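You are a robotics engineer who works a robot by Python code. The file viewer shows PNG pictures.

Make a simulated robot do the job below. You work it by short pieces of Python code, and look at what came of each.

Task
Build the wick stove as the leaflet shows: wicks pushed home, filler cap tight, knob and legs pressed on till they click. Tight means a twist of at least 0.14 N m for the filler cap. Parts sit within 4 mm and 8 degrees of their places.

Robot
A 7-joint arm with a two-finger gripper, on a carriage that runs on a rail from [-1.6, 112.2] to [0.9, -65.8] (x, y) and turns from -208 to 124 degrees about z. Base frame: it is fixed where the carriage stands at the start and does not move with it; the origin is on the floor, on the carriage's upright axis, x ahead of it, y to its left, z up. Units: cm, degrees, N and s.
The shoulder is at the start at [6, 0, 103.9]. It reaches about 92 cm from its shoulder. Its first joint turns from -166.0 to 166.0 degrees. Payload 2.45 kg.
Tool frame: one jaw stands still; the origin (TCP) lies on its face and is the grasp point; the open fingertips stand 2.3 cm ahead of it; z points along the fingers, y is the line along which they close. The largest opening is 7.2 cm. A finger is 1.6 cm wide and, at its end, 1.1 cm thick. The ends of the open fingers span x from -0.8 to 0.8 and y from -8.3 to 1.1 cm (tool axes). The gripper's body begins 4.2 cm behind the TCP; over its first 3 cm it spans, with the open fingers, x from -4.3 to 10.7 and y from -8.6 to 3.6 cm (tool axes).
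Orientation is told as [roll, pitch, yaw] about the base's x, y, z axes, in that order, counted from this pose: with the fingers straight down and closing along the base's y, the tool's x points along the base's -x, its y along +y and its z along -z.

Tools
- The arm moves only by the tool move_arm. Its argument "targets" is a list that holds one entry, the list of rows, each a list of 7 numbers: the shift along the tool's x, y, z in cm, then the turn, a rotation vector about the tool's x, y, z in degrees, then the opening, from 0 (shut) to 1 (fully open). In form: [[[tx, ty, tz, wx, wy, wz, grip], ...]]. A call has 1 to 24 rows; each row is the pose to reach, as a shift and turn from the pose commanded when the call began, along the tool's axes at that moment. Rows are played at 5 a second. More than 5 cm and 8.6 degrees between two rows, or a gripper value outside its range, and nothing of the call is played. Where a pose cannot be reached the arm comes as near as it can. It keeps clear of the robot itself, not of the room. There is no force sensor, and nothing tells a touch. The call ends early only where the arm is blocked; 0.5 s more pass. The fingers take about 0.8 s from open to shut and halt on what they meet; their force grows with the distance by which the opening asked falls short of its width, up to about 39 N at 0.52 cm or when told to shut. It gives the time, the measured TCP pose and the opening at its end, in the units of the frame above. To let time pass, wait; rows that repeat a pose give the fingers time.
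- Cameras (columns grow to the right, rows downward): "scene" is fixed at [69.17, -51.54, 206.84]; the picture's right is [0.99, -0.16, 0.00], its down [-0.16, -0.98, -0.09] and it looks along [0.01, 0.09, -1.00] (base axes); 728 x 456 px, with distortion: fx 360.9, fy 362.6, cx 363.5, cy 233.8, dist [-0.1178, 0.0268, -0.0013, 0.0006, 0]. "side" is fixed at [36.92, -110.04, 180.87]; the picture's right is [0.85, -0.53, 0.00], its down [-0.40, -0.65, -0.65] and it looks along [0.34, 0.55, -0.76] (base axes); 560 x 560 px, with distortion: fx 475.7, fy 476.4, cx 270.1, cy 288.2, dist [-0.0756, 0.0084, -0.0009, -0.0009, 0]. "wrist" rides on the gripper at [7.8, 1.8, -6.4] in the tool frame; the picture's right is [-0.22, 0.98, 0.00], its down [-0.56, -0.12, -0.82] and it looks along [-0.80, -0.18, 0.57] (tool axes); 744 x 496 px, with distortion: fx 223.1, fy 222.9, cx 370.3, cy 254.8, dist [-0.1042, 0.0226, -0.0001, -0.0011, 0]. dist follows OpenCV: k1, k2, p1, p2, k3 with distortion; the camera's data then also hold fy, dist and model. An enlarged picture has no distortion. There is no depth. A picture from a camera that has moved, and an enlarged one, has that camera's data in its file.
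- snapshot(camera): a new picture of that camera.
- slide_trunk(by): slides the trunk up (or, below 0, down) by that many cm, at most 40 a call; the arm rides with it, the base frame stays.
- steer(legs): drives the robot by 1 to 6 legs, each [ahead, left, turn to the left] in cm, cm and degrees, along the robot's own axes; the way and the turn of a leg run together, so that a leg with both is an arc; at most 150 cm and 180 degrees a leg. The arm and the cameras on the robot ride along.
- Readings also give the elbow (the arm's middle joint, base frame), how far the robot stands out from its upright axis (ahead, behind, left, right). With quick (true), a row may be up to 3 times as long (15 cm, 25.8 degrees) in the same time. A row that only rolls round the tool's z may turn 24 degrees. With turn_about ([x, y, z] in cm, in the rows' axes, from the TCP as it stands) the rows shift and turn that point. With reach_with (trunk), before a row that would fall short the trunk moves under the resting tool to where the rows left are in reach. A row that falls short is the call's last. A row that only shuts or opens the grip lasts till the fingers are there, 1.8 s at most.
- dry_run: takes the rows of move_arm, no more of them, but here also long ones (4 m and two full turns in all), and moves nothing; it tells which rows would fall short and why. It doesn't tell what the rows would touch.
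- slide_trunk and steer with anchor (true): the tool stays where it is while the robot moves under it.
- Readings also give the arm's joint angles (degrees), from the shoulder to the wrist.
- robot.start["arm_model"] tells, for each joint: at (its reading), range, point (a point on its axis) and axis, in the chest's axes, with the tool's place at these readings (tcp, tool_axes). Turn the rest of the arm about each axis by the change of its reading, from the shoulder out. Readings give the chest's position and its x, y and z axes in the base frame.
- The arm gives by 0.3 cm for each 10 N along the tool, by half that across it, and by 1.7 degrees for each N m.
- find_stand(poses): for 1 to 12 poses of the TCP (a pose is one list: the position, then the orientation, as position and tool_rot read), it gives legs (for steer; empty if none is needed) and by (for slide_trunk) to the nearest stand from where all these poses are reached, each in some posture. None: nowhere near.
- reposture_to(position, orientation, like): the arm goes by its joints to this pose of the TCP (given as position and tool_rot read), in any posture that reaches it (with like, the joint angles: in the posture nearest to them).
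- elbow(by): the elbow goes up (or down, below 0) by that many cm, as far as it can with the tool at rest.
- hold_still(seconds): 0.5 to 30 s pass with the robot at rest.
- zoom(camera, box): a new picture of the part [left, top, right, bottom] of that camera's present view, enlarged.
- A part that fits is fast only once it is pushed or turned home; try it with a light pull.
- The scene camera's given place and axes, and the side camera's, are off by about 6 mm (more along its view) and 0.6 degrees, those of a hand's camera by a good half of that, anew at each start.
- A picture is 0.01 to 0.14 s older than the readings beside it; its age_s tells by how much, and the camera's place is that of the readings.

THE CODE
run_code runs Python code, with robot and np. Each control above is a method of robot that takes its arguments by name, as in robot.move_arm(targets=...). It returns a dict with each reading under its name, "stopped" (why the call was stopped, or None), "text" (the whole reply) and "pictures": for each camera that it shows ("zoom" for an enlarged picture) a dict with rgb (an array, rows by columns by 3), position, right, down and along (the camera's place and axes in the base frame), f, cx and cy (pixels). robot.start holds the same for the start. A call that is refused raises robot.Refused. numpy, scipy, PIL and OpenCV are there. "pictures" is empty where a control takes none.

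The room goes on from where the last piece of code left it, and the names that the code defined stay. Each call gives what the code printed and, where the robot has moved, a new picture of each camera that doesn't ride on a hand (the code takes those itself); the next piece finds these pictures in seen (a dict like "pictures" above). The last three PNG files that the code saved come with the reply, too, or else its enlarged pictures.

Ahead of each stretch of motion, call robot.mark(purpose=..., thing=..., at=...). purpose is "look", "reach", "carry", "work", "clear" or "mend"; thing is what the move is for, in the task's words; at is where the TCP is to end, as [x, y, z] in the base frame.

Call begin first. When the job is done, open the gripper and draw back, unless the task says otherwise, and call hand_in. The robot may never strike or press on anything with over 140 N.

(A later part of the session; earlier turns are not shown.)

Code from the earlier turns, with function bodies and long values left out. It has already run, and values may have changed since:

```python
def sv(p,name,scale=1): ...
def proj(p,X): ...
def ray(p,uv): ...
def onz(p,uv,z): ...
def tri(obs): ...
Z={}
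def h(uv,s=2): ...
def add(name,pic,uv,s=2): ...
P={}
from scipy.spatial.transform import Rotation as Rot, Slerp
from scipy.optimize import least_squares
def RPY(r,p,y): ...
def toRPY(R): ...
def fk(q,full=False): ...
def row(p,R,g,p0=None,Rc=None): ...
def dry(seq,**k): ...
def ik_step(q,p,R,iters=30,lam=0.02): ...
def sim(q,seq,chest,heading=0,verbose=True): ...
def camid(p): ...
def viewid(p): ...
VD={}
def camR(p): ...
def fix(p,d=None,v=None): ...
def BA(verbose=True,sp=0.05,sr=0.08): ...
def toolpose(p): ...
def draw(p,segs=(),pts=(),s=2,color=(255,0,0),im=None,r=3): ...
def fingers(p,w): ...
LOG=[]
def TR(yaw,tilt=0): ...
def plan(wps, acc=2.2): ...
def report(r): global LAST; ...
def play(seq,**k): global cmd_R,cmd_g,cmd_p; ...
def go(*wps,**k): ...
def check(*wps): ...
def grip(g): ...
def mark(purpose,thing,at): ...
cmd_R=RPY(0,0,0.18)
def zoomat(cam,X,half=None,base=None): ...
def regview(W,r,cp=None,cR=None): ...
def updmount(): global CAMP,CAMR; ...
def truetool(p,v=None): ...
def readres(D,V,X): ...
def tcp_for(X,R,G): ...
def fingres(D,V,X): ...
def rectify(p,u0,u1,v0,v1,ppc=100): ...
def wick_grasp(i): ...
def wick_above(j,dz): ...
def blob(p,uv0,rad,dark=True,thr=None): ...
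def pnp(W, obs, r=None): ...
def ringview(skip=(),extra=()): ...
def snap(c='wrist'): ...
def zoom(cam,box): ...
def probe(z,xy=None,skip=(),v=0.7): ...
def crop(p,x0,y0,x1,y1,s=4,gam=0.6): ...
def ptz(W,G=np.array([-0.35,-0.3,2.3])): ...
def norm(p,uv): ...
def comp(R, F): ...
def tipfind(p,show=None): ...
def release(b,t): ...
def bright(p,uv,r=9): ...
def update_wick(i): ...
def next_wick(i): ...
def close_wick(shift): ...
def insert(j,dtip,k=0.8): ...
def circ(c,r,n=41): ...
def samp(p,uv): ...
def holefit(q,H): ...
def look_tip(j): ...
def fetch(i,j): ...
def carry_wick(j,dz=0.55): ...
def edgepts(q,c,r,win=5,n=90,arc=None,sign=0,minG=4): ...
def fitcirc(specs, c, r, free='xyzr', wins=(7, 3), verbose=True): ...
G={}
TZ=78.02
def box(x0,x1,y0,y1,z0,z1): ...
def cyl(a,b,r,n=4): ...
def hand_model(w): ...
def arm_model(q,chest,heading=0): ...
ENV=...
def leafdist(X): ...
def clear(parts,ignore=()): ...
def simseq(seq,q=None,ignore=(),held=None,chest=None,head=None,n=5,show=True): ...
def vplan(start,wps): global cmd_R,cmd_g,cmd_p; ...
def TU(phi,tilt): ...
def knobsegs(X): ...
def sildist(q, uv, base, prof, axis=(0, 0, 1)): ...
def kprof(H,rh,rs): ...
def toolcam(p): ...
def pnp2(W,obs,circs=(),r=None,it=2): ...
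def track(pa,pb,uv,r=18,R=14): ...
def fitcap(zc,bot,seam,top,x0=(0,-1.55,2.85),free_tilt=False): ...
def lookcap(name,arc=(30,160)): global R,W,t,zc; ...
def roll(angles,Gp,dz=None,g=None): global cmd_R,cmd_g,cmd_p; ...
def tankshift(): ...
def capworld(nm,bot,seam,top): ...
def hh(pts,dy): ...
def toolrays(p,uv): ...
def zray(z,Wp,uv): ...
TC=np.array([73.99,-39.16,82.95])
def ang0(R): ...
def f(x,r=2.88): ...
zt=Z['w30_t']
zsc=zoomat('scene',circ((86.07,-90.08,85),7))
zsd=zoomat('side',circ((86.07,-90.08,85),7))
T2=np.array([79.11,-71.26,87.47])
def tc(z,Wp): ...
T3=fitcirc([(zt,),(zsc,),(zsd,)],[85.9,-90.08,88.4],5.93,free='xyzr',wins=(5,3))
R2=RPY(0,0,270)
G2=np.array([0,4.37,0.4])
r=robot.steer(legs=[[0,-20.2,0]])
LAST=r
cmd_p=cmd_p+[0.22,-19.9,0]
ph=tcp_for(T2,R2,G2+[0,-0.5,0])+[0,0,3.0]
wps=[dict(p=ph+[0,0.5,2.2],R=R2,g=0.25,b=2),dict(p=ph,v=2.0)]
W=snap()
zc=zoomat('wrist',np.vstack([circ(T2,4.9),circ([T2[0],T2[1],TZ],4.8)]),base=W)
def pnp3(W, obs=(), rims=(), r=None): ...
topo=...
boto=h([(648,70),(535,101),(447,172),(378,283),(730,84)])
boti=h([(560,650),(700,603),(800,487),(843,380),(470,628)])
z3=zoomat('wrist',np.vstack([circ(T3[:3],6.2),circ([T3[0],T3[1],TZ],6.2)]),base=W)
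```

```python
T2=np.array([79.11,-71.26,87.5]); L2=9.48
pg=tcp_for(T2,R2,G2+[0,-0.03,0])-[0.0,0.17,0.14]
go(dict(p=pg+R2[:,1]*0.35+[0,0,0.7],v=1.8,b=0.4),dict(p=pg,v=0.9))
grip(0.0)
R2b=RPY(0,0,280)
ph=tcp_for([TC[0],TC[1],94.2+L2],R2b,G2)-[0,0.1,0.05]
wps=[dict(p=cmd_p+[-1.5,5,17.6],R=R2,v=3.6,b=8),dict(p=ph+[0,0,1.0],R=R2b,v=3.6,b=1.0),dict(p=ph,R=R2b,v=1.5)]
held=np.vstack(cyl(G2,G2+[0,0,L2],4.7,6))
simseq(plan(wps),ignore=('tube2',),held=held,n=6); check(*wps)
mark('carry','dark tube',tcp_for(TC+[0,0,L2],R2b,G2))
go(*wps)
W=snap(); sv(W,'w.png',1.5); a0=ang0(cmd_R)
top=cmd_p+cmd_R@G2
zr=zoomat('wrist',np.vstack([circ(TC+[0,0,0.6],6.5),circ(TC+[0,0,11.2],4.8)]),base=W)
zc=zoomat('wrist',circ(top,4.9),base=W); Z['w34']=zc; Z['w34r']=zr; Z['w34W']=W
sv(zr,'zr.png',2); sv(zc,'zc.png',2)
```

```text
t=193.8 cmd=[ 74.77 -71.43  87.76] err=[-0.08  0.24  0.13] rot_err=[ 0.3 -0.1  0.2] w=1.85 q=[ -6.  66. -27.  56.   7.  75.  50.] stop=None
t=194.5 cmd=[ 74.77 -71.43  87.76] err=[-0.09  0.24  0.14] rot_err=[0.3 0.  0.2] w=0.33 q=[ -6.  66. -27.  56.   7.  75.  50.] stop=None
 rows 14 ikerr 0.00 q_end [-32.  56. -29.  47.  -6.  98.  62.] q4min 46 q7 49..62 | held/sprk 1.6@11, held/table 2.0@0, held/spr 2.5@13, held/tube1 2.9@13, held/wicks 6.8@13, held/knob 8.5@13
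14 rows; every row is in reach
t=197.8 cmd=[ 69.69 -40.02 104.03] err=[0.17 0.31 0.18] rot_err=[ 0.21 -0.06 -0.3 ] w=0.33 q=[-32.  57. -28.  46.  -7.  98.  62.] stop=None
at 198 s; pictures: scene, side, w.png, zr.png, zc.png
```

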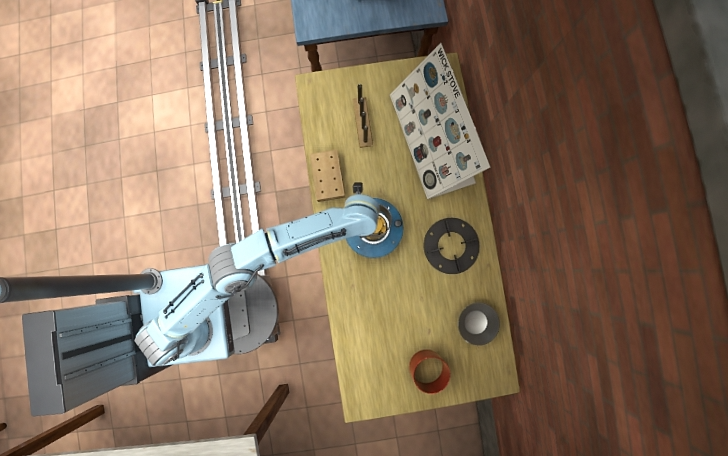

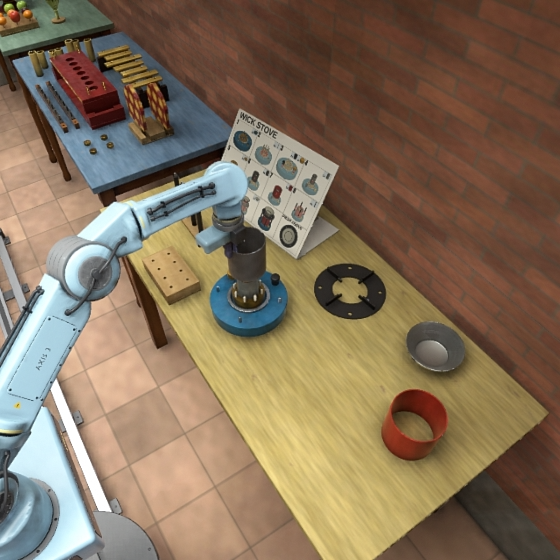

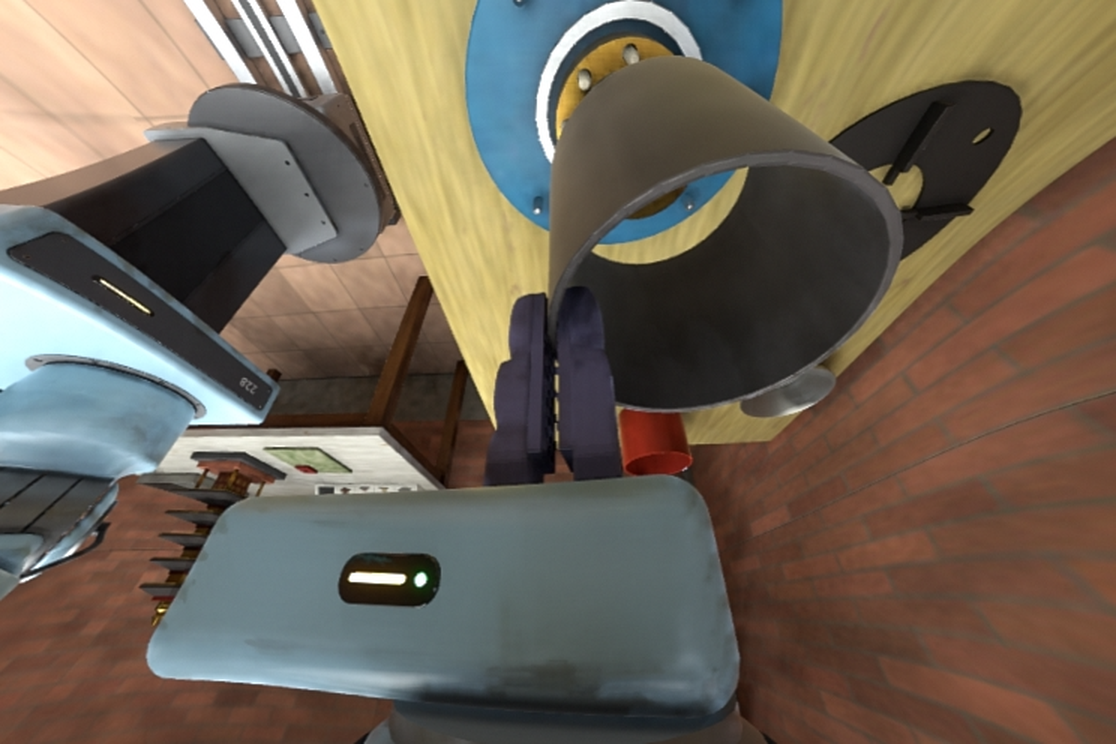

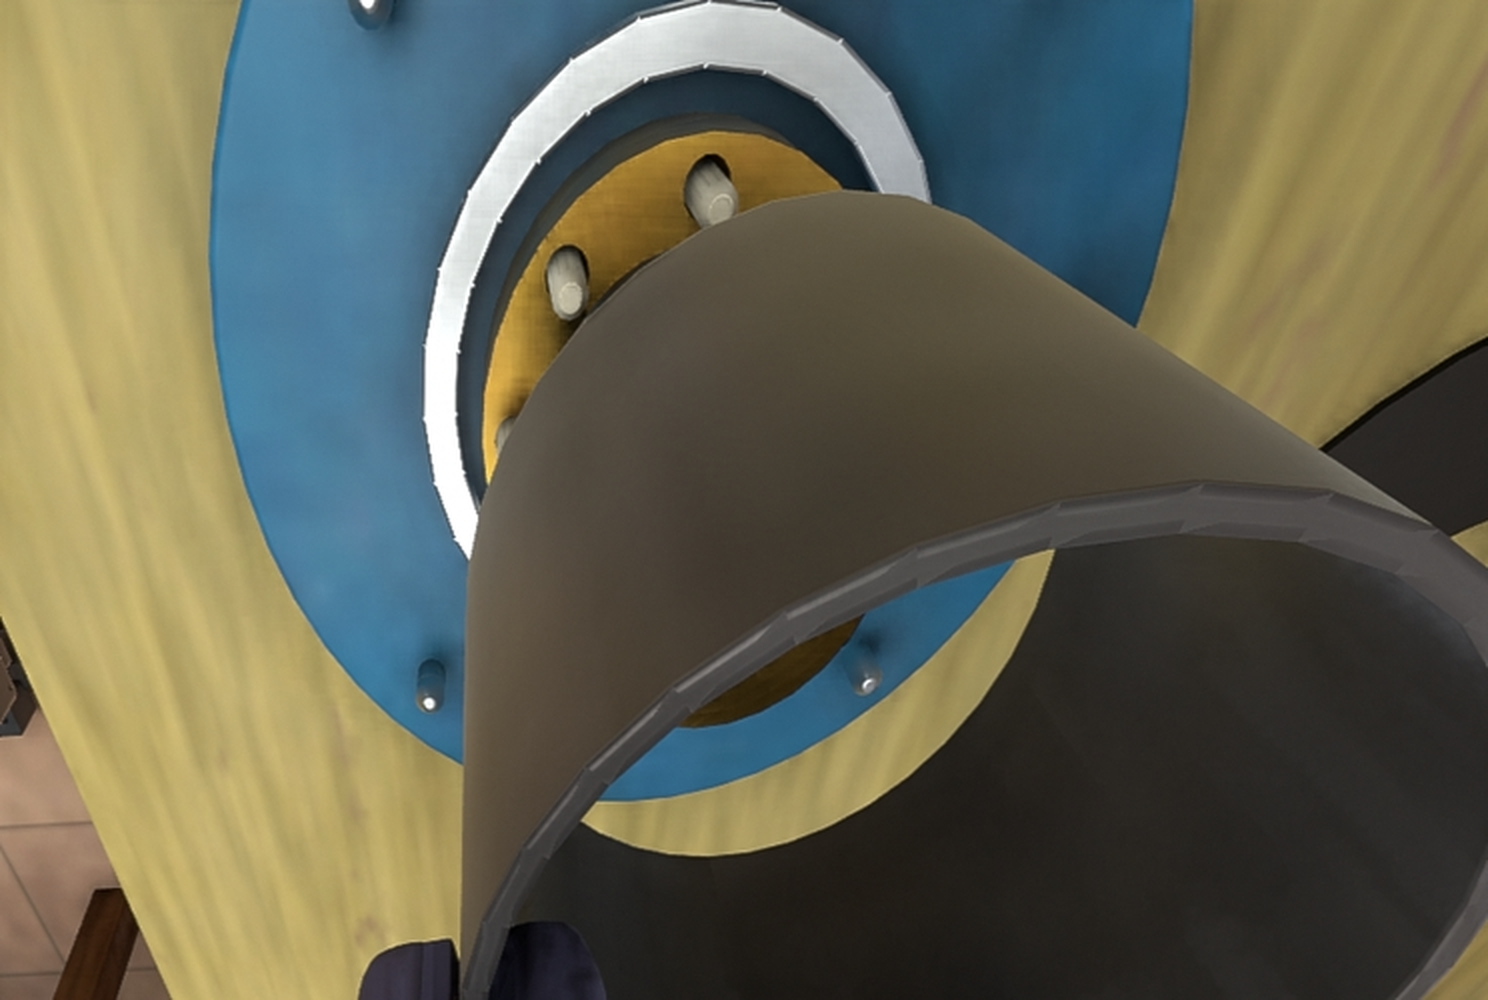

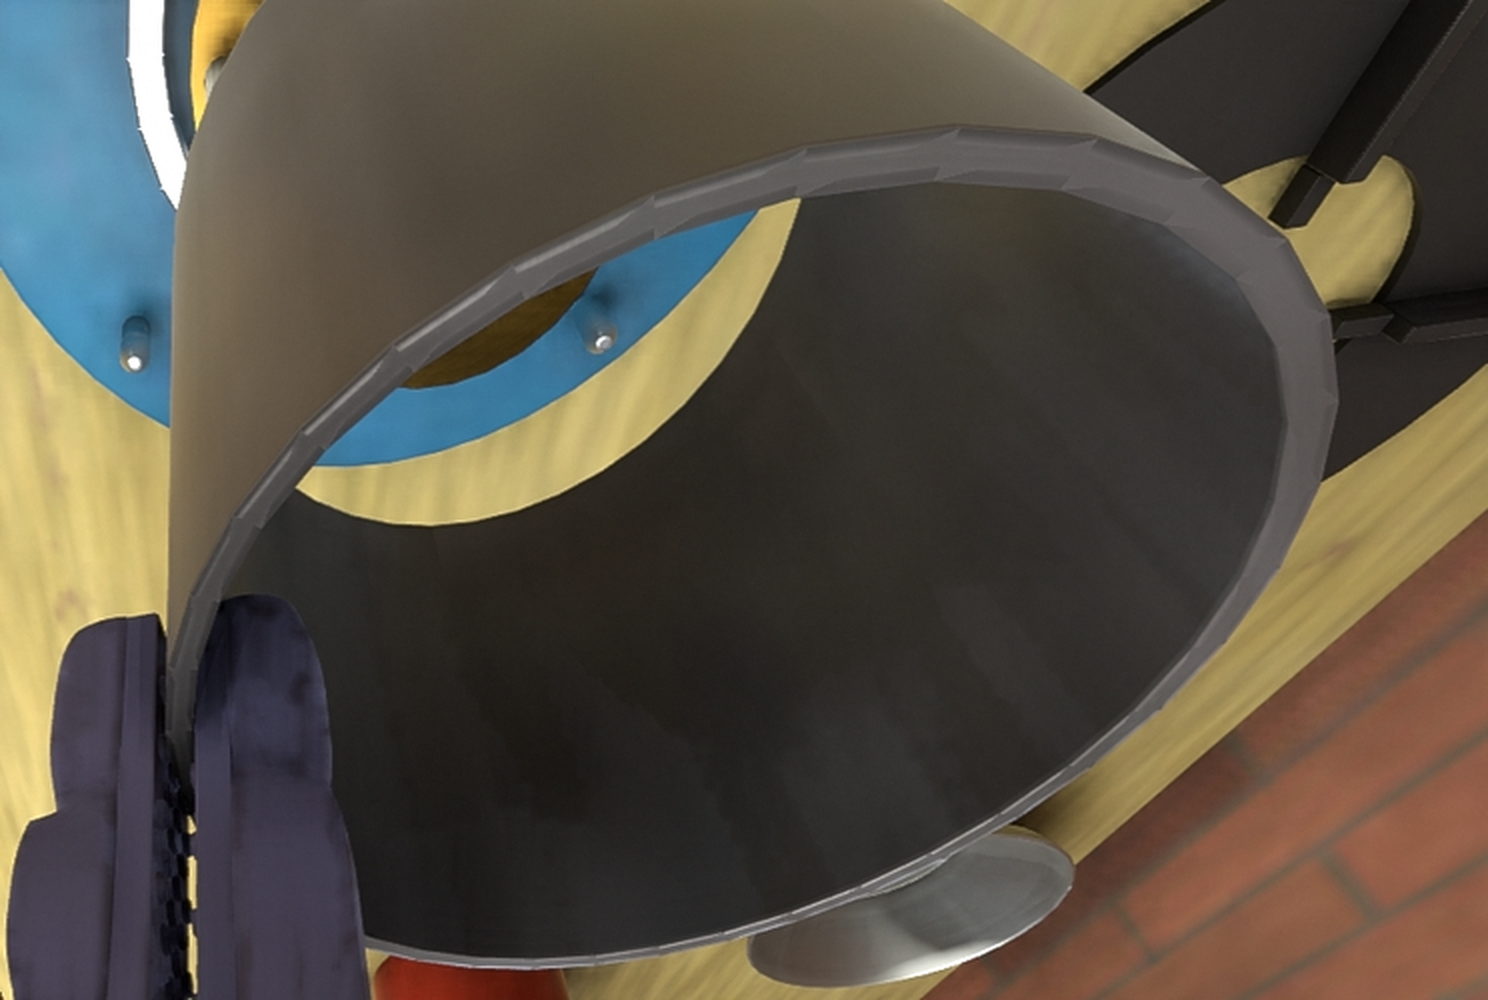

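```python
def fittube(specs,G0,ax0,L):
    # specs: (pic, depth along the axis from the top, radius, uv); result in the tool frame
    ax0=np.array(ax0,float); e1=np.cross(ax0,[0,1,0]); e1/=np.linalg.norm(e1); e2=np.cross(ax0,e1)
    def un(x): a=ax0+x[3]*e1+x[4]*e2; return x[:3],a/np.linalg.norm(a)
    def f(x):
        c,a=un(x); out=[]
        for p,dep,r,uv in specs:
            q=toolcam(p); d=ray(q,uv); cc=c+a*dep; tt=((cc-q['position'])@a)/(d@a); X=q['position']+d*tt[:,None]
            out.append(np.linalg.norm(X-cc,axis=1)-r)
        return np.concatenate(out)
    s=least_squares(f,np.r_[G0,0,0],loss='soft_l1',f_scale=0.02); c,a=un(s.x)
    print('tube in tool: top',c,'axis',np.round(a,4),'tilt deg %.2f'%np.degrees(np.arccos(a@ax0)),'rms %.3f'%np.sqrt(np.mean(s.fun**2)))
    return c,a
topo=h([(957,125),(1097,137),(1208,176),(1287,238),(1330,314),(1339,402),(1321,490),(1283,572),(805,147),(651,197),(514,266),(397,346),(303,432),(232,517),(1165,707),(500,968),(700,945)])
topi=h([(940,182),(1063,190),(1166,220),(1236,277),(1277,345),(1283,422),(800,197),(657,238),(527,297),(415,370),(324,446),(258,526)])
boto=h([(845,189),(910,195),(962,213),(775,201),(705,228),(635,274),(575,332),(528,400),(492,478)])
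boti=h([(1053,552),(1036,612),(1002,676),(955,737),(895,787),(830,827),(765,850),(700,856),(635,845),(585,823)])
c2,a2=fittube([(zc,0,4.715,topo),(zc,0,4.45,topi),(zr,L2,4.70,boto),(zr,L2,4.45,boti)],G2,[0,0,1],L2)
t,R=pnp2(W,[(zr,P['stud3'],h((429,703))),(zr,P['stud2'],h((868,683)))],[(zr,G['steel_o'],(100,200)),(zr,G['steel_i'],(80,200)),(zr,G['tank'],(150,230)),(zr,G['tank'],(35,70))])
print('top',t+R@c2,'bottom',t+R@(c2+a2*L2),'axis',R@a2)
sv(draw(fix(zr),[circ(G[k][:3],G[k][3]) for k in ('steel_o','steel_i','brass_o','tank')]+[circ(t+R@(c2+a2*L2),4.7),circ((73.99,-39.19,92.3),2.88)],[P['stud0'],P['stud2'],P['stud3']],s=2),'zr.png')
```

```text
tube in tool: top [-0.06  4.41  0.49] axis [-0.01 -0.    1.  ] tilt deg 0.30 rms 0.022
pnp rms=0.34 sd [0.04 0.04 0.04 0.08 0.08 0.08] true-cmd [0.13 0.19 0.22] rot [ 0.22 -0.02 -0.21]
top [ 74.17 -39.13 103.76] bottom [ 74.17 -39.14  94.28] axis [-0. -0. -1.]
at 198 s; pictures: zr.png
```

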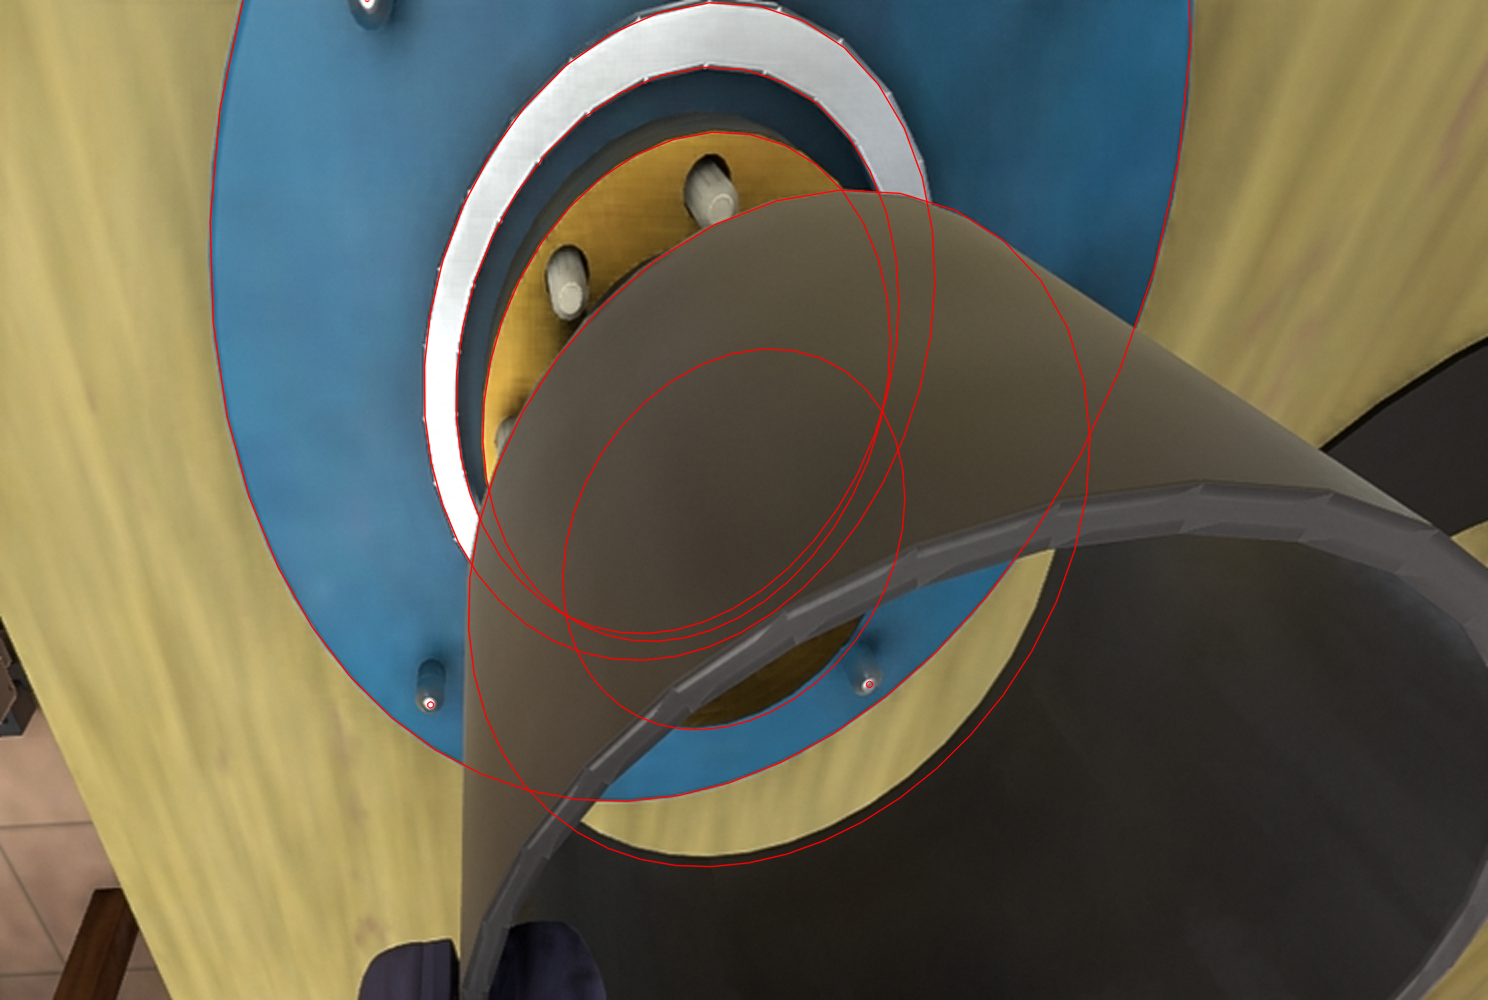

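```python
bt=t+R@(c2+a2*L2); p0=cmd_p+[TC[0]-bt[0],TC[1]-bt[1],0]
go(dict(p=p0-[0,0,3],v=2.2,b=1),dict(p=p0-[0,0,bt[2]-85.9],v=2.0))
def lookring(name,hz=4):
    global W,zr,t,R
    W=snap(); zr=zoomat('wrist',np.vstack([circ(TC+[0,0,0.6],7.0),circ(TC+[0,0,hz],4.8)]),base=W); Z[name]=zr; Z[name+'W']=W
lookring('w35')
t,R=pnp2(W,[],[(zr,G['steel_o'],(70,180)),(zr,G['steel_i'],(80,170)),(W,G['tank'],(150,230))])
bt=t+R@(c2+a2*L2); print('bottom',bt)
sv(draw(fix(zr),[circ(G[k][:3],G[k][3]) for k in ('steel_o','steel_i','brass_o','tank')]+[circ(bt,4.7)],[P['stud0'],P['stud2'],P['stud3']],s=2),'zr.png')
```

```text
t=199.3 cmd=[ 69.51 -40.04  95.65] err=[0.15 0.16 0.24] rot_err=[ 0.2   0.03 -0.4 ] w=0.33 q=[-33.  59. -26.  55.   0.  83.  66.] stop=None
pnp rms=0.43 sd [0.03 0.03 0.03 0.08 0.09 0.09] true-cmd [0.09 0.2  0.18] rot [ 0.17 -0.02 -0.41]
bottom [ 73.95 -39.18  85.86]
at 199 s; pictures: scene, side, zr.png
```

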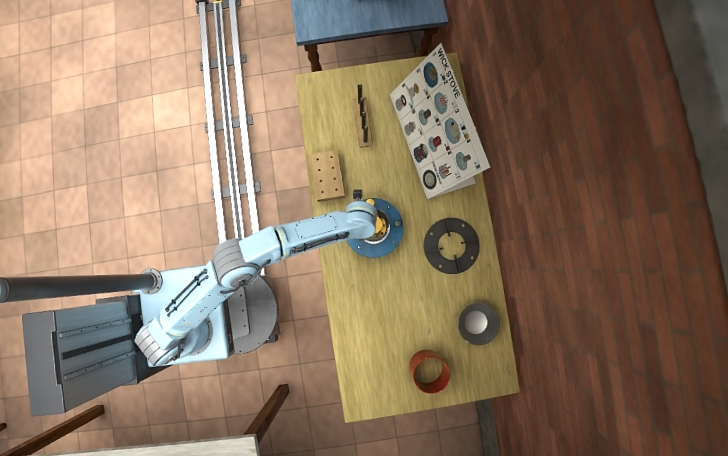

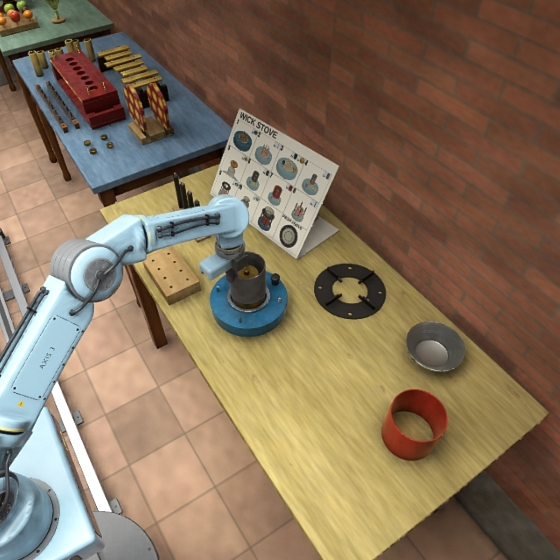

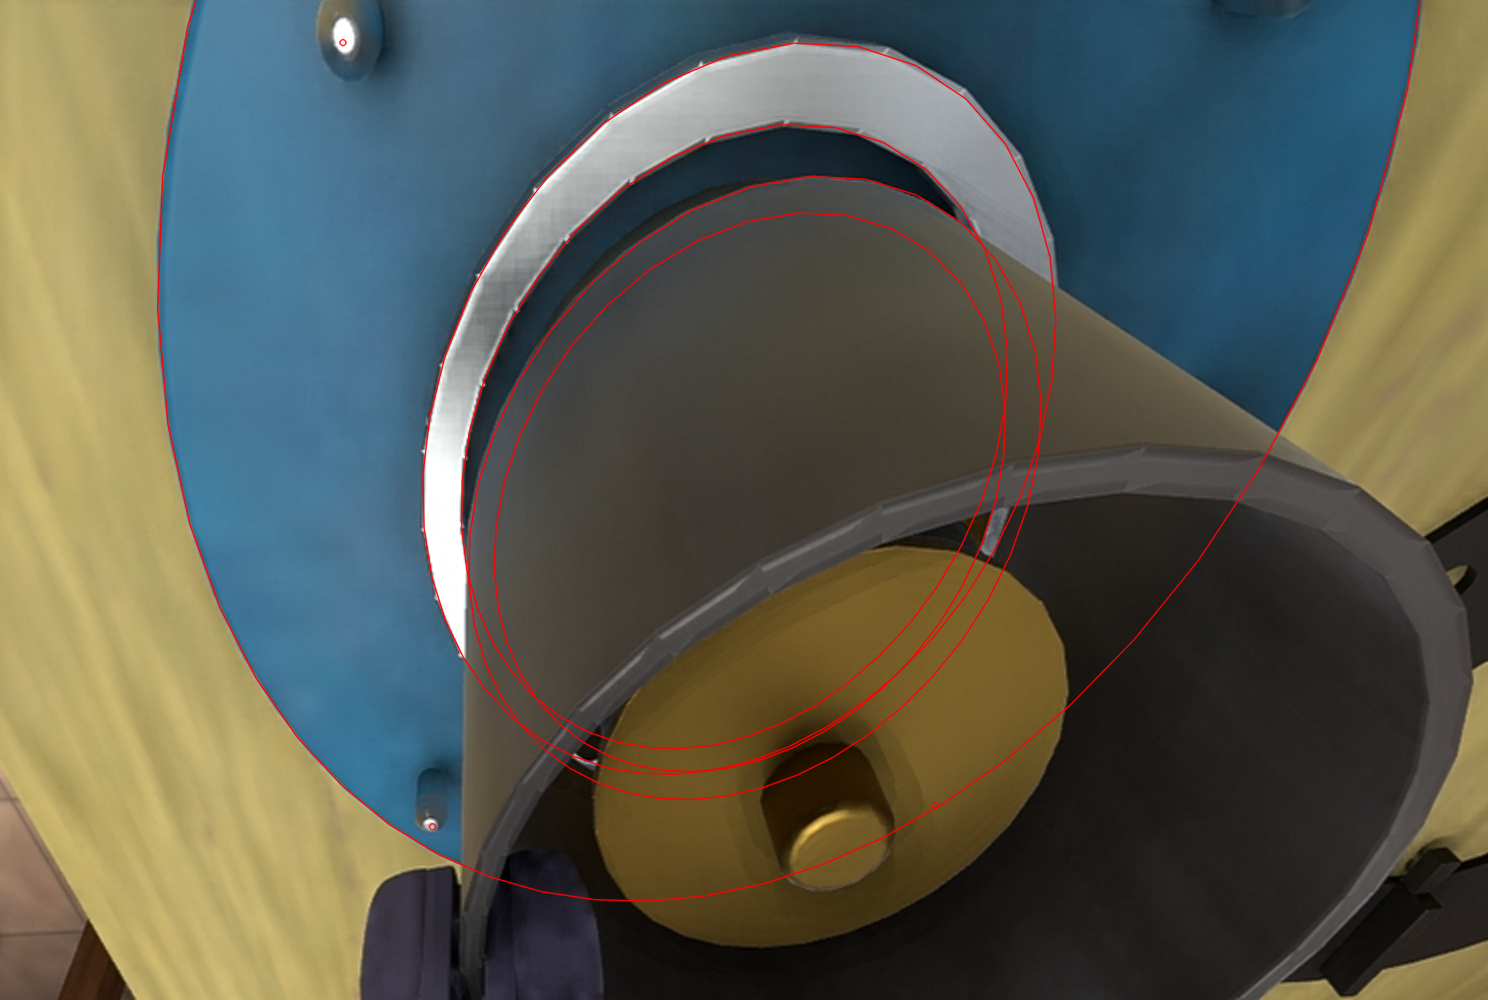

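```python
p0=cmd_p+[0.03,0.01,0]
go(dict(p=p0-[0,0,0.8],v=0.7))
if LOG[-1][3][2]<0.38:
    go(dict(p=p0-[0,0,bt[2]-83.0+0.08],v=0.9))
lookring('w36')
t,R=pnp2(W,[],[(zr,G['steel_o'],(70,180)),(zr,G['steel_i'],(80,170)),(W,G['tank'],(150,230))])
bt=t+R@(c2+a2*L2); print('bottom',bt,'top',t+R@c2)
sv(draw(fix(zr),[circ(G[k][:3],G[k][3]) for k in ('steel_o','tank')]+[circ(t+R@c2,4.7),circ((73.99,-39.19,92.3),2.88)],[P['stud0'],P['stud3']],s=2),'zr.png')
zs=zoomat('side',circ(TC+[0,0,5],7)); sv(zs,'zs.png',1.5)
```

```text
t=200.0 cmd=[ 69.54 -40.03  94.85] err=[-0.01  0.17  0.23] rot_err=[ 0.3   0.05 -0.4 ] w=0.33 q=[-33.  60. -26.  55.   1.  82.  67.] stop=None
t=201.0 cmd=[ 69.54 -40.03  92.71] err=[0.03 0.07 0.26] rot_err=[ 0.33 -0.15 -0.3 ] w=0.33 q=[-33.  61. -26.  57.   2.  79.  67.] stop=None
pnp rms=0.39 sd [0.03 0.03 0.03 0.08 0.09 0.1 ] true-cmd [0.05 0.05 0.23] rot [ 0.27 -0.03 -0.29]
bottom [ 73.95 -39.29  82.97] top [ 73.95 -39.29  92.45]
at 201 s; pictures: scene, side, zr.png, zs.png
```

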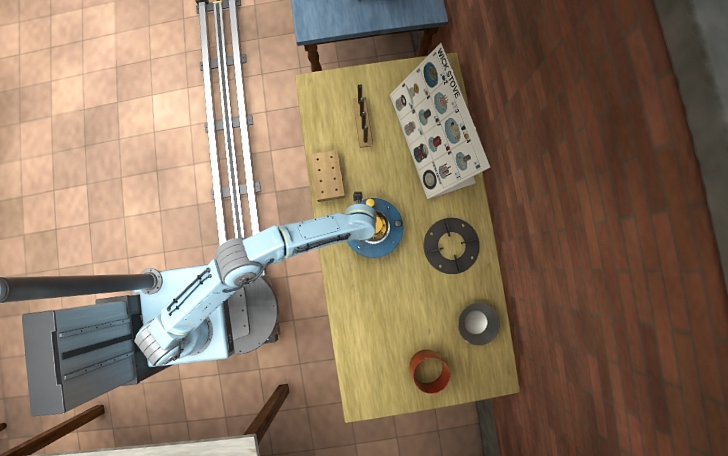

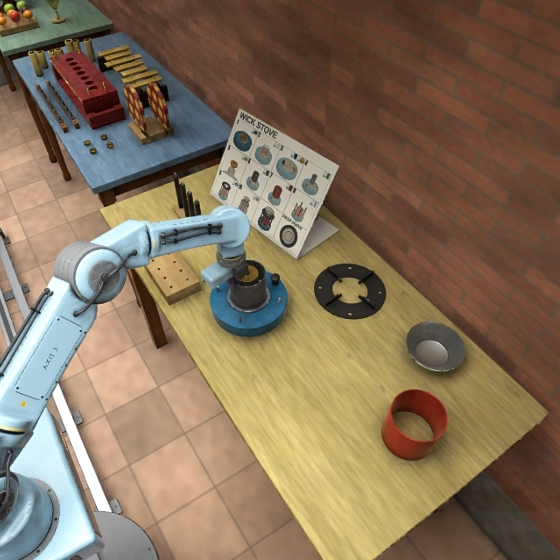

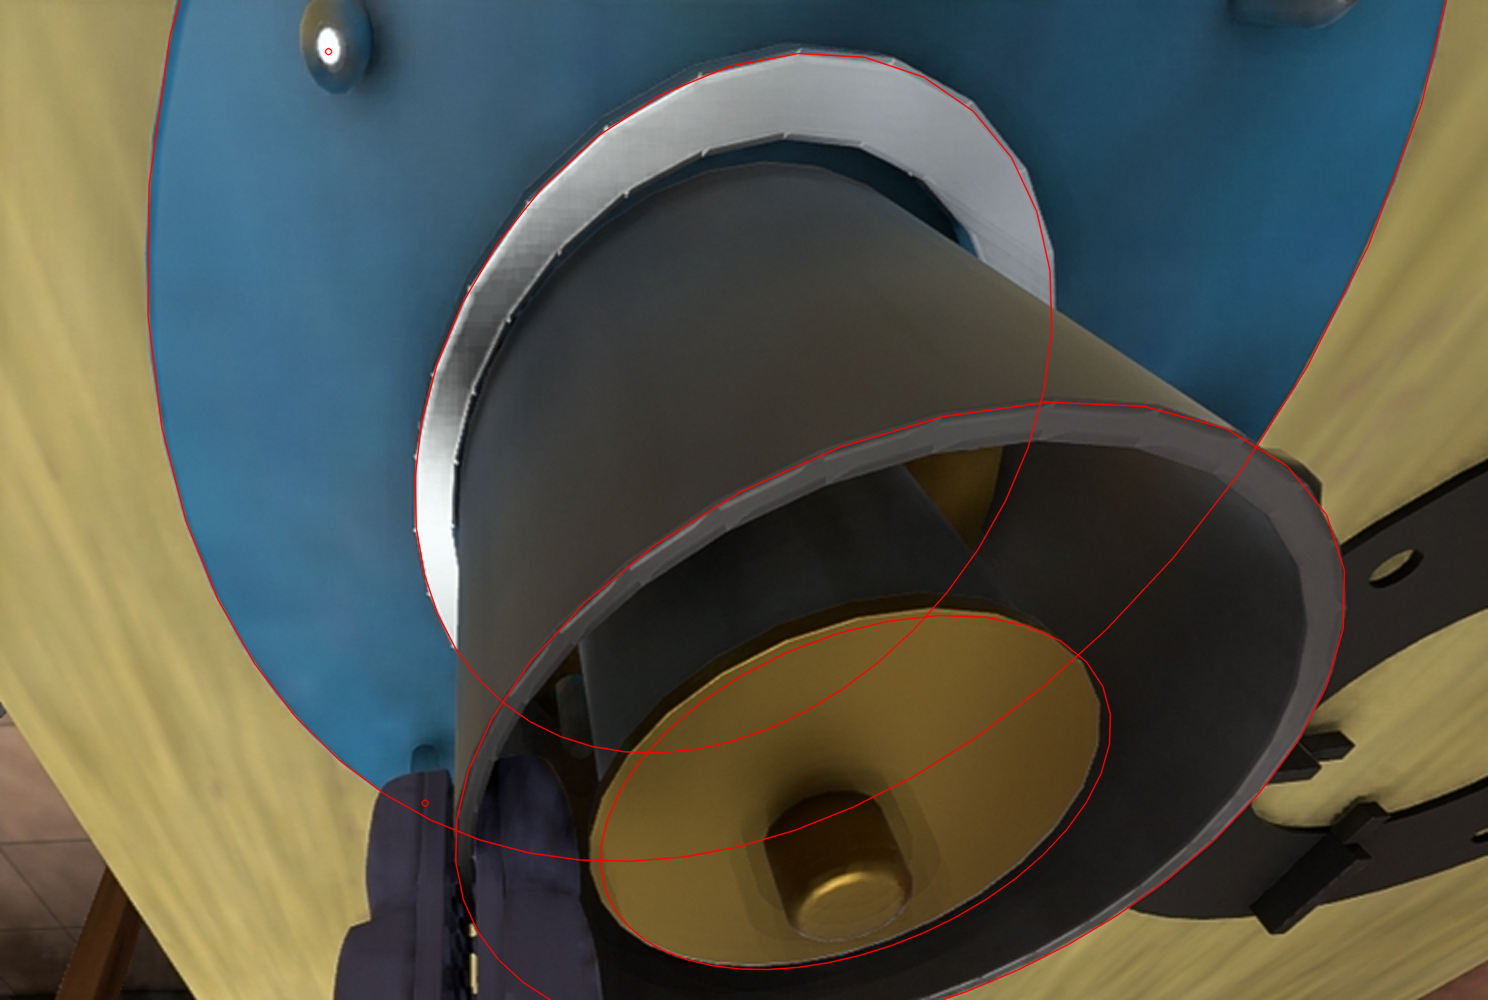

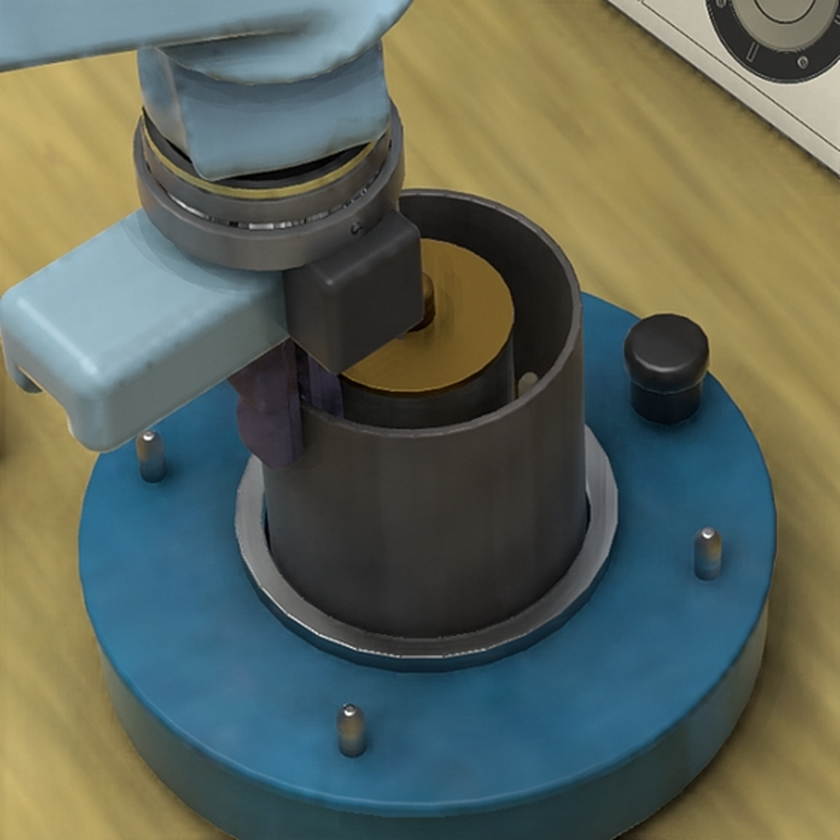

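```python
ENV['tube2']=(73.95,-39.29,4.7,83,92.5)
T3=np.array([85.92,-90.1,88.5]); L3=10.5; ENV['tube3']=(T3[0],T3[1],6.06,78.02,88.5)
th=28; R3=TU(-49,th)
def G3for(depth,th=28,rad=5.74):
    # tube-top centre in the tool for a given depth of the fingertip's lowest corner
    c,s=np.cos(np.radians(th)),np.sin(np.radians(th))
    fwd=np.array([-c,0,s]); dn=np.array([s,0,c]); A=np.array([0.8,0,2.3])
    mid=0.5*(-depth*s/c+1.6*c)*0.85
    return A+fwd*mid-dn*depth+[0,rad,0],dn
G3,ax3=G3for(1.15); print(G3,ax3,R3@ax3)
pg=tcp_for(T3,R3,G3); print(pg)
ph=pg+R3[:,1]*0.5+[0,0,2.3]
up=cmd_p+cmd_R[:,1]*0.07
wps=[dict(p=up+[0,0,1.9],v=1.2,b=0.3),dict(p=up+[0,0,5.6],v=3.0,b=2.2),dict(p=ph+[-1,2,4.0],R=R3,g=0.25,b=3),dict(p=ph,v=2.0)]
seq=vplan((up,cmd_R,0.16),wps); qe=simseq(seq,n=6,ignore=('tube2',)); check(*wps,dict(p=pg))
```

```text
[-0.04  5.74  1.44] [0.47 0.   0.88] [ 0. -0. -1.]
[ 81.12 -93.33  89.76]
 rows 18 ikerr 0.00 q_end [ 12.  73. -23.  32.  -8.  61.  15.] q4min 32 q7 15..67 | fixed/spr 0.5@0, fixed/tube1 0.6@0, fixed/tube3 1.1@17, moving/tube3 1.5@17, fixed/sprk 2.3@0, moving/spr 2.7@0
19 rows; every row is in reach
at 201 s; pictures: scene, side
```

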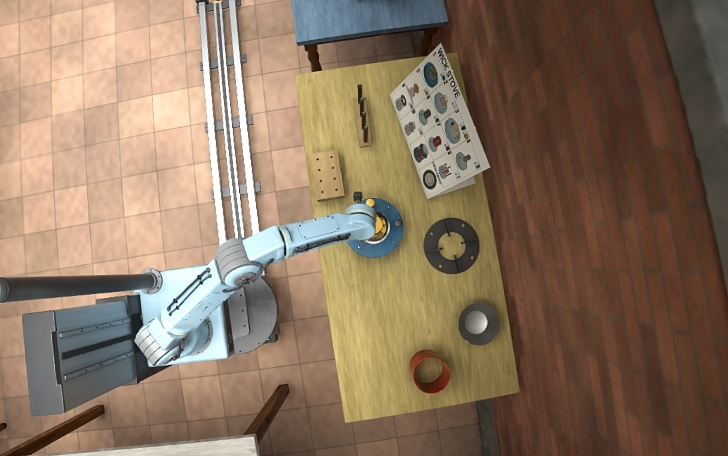

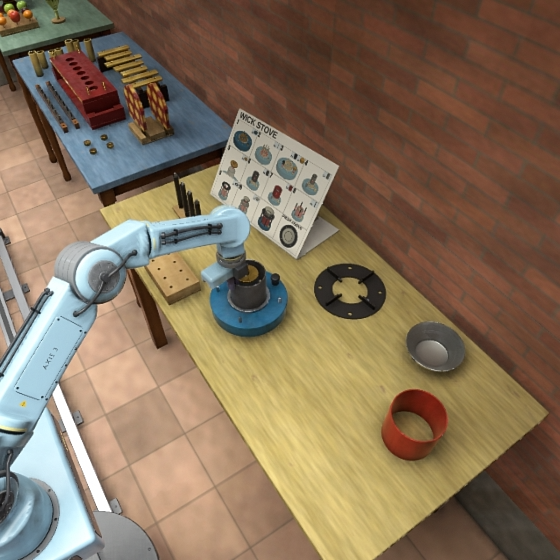

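```python
th=31; R3=TU(-46,th); G3,ax3=G3for(1.2,th); pg=tcp_for(T3,R3,G3); print(G3,pg)
ph=pg+R3[:,1]*0.5+[0,0,2.2]
mark('clear','dark tube',up+[0,0,5.6])
play([(cmd_p+[0,0,0.08],cmd_R,0.16)])
wps=[dict(p=up+[0,0,0.3],v=0.6,b=0.1),dict(p=up+[0,0,2.0],v=1.3,b=0.3),dict(p=up+[0,0,5.6],v=3.0,b=2.2),dict(p=ph+[-1.5,2,3.5],R=R3,g=0.25,b=3),dict(p=ph,v=2.0)]
simseq(plan(wps),n=4,ignore=('tube2',))
mark('reach','red tube',pg)
go(*wps)
W=snap(); sv(W,'w.png',1.5)
zc=zoomat('wrist',np.vstack([circ(T3,6.3),circ(T3-[0,0,6],6.1)]),base=W); Z['w37']=zc; Z['w37W']=W
sv(draw(fix(zc),[circ(T3,6.06),circ(T3,5.81),circ([T3[0],T3[1],TZ],6.06)],s=2,color=(0,255,255)),'zc.png')
```

```text
[-0.05  5.74  1.41] [ 81.25 -93.53  89.68]
t=201.8 cmd=[ 69.54 -40.03  92.79] err=[ 0.15 -0.02  0.21] rot_err=[0.2  0.04 0.2 ] w=1.2 q=[-32.  61. -26.  56.   2.  79.  67.] stop=None
 rows 18 ikerr 0.00 q_end [ 11.  71. -22.  39.  -7.  52.  16.] q4min 39 q7 16..67 | fixed/spr 0.5@0, fixed/tube1 0.6@0, fixed/tube3 1.0@17, moving/tube3 1.4@17
t=205.9 cmd=[ 81.61 -93.18  91.88] err=[0.1  0.24 0.02] rot_err=[ 0.11 -0.25 -0.05] w=1.77 q=[ 11.  71. -23.  38.  -6.  52.  15.] stop=None
Traceback (most recent call last):
  File "code117", line 10, in <module>
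    zc=zoomat('wrist',np.vstack([circ(T3,6.3),circ(T3-[0,0,6],6.1)]),base=W); Z['w37']=zc; Z['w37W']=W
  File "code17", line 11, in zoomat
    return zoom(cam,[c[0]-w,c[1]-hh,c[0]+w,c[1]+hh])
  File "code28", line 9, in zoom
    p=robot.zoom(camera=cam,box=[float(b) for b in box])['pictures']['zoom']
      ~~~~~~~~~~^^^^^^^^^^^^^^^^^^^^^^^^^^^^^^^^^^^^^^^^
Refused: -464.47085034696966 is not a number from 0 to 744
at 206 s; pictures: scene, side, w.png
```

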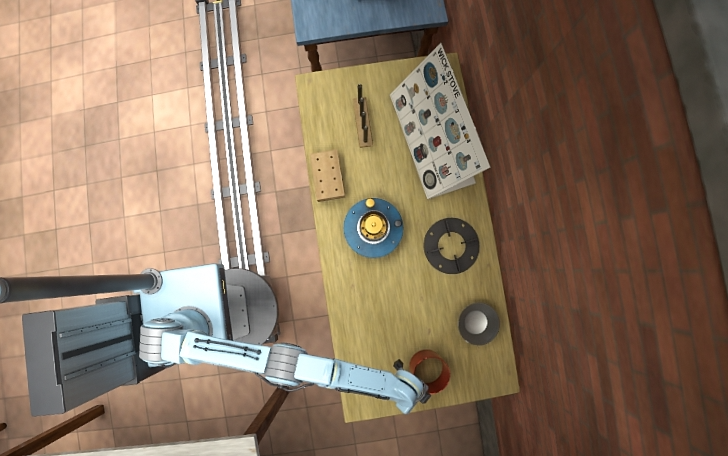

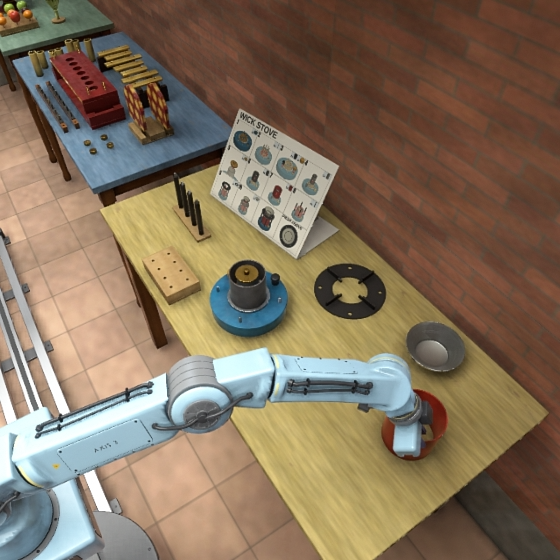

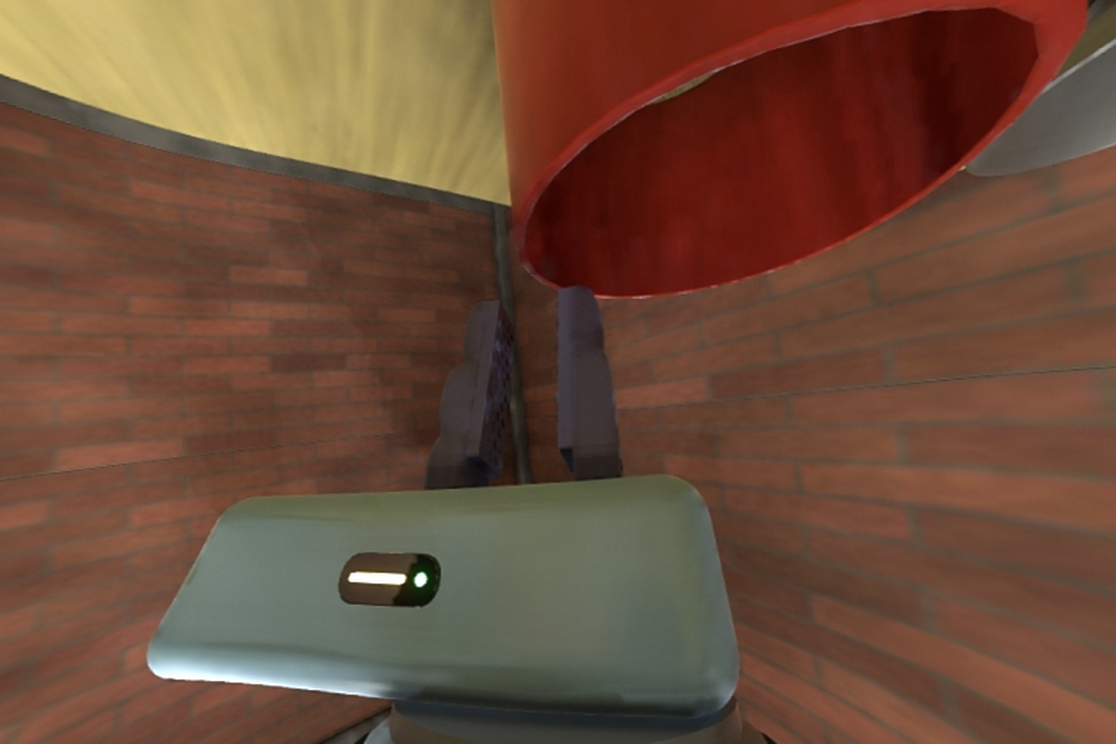

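```python
Z['w37W']=W
zc=zoom('wrist',[320,0,744,283]); Z['w37']=zc
zl=zoom('wrist',[300,110,450,210]); 
sv(draw(fix(W),[circ(T3,6.06,120),circ(T3,5.81,120)],s=2,color=(0,255,255)),'w.png')
sv(zc,'zc.png',2); sv(draw(fix(zl),[circ(T3,6.06,120),circ(T3,5.81,120)],s=2,color=(0,255,255)),'zl.png')
```

```text
at 206 s; pictures: w.png, zc.png, zl.png
```

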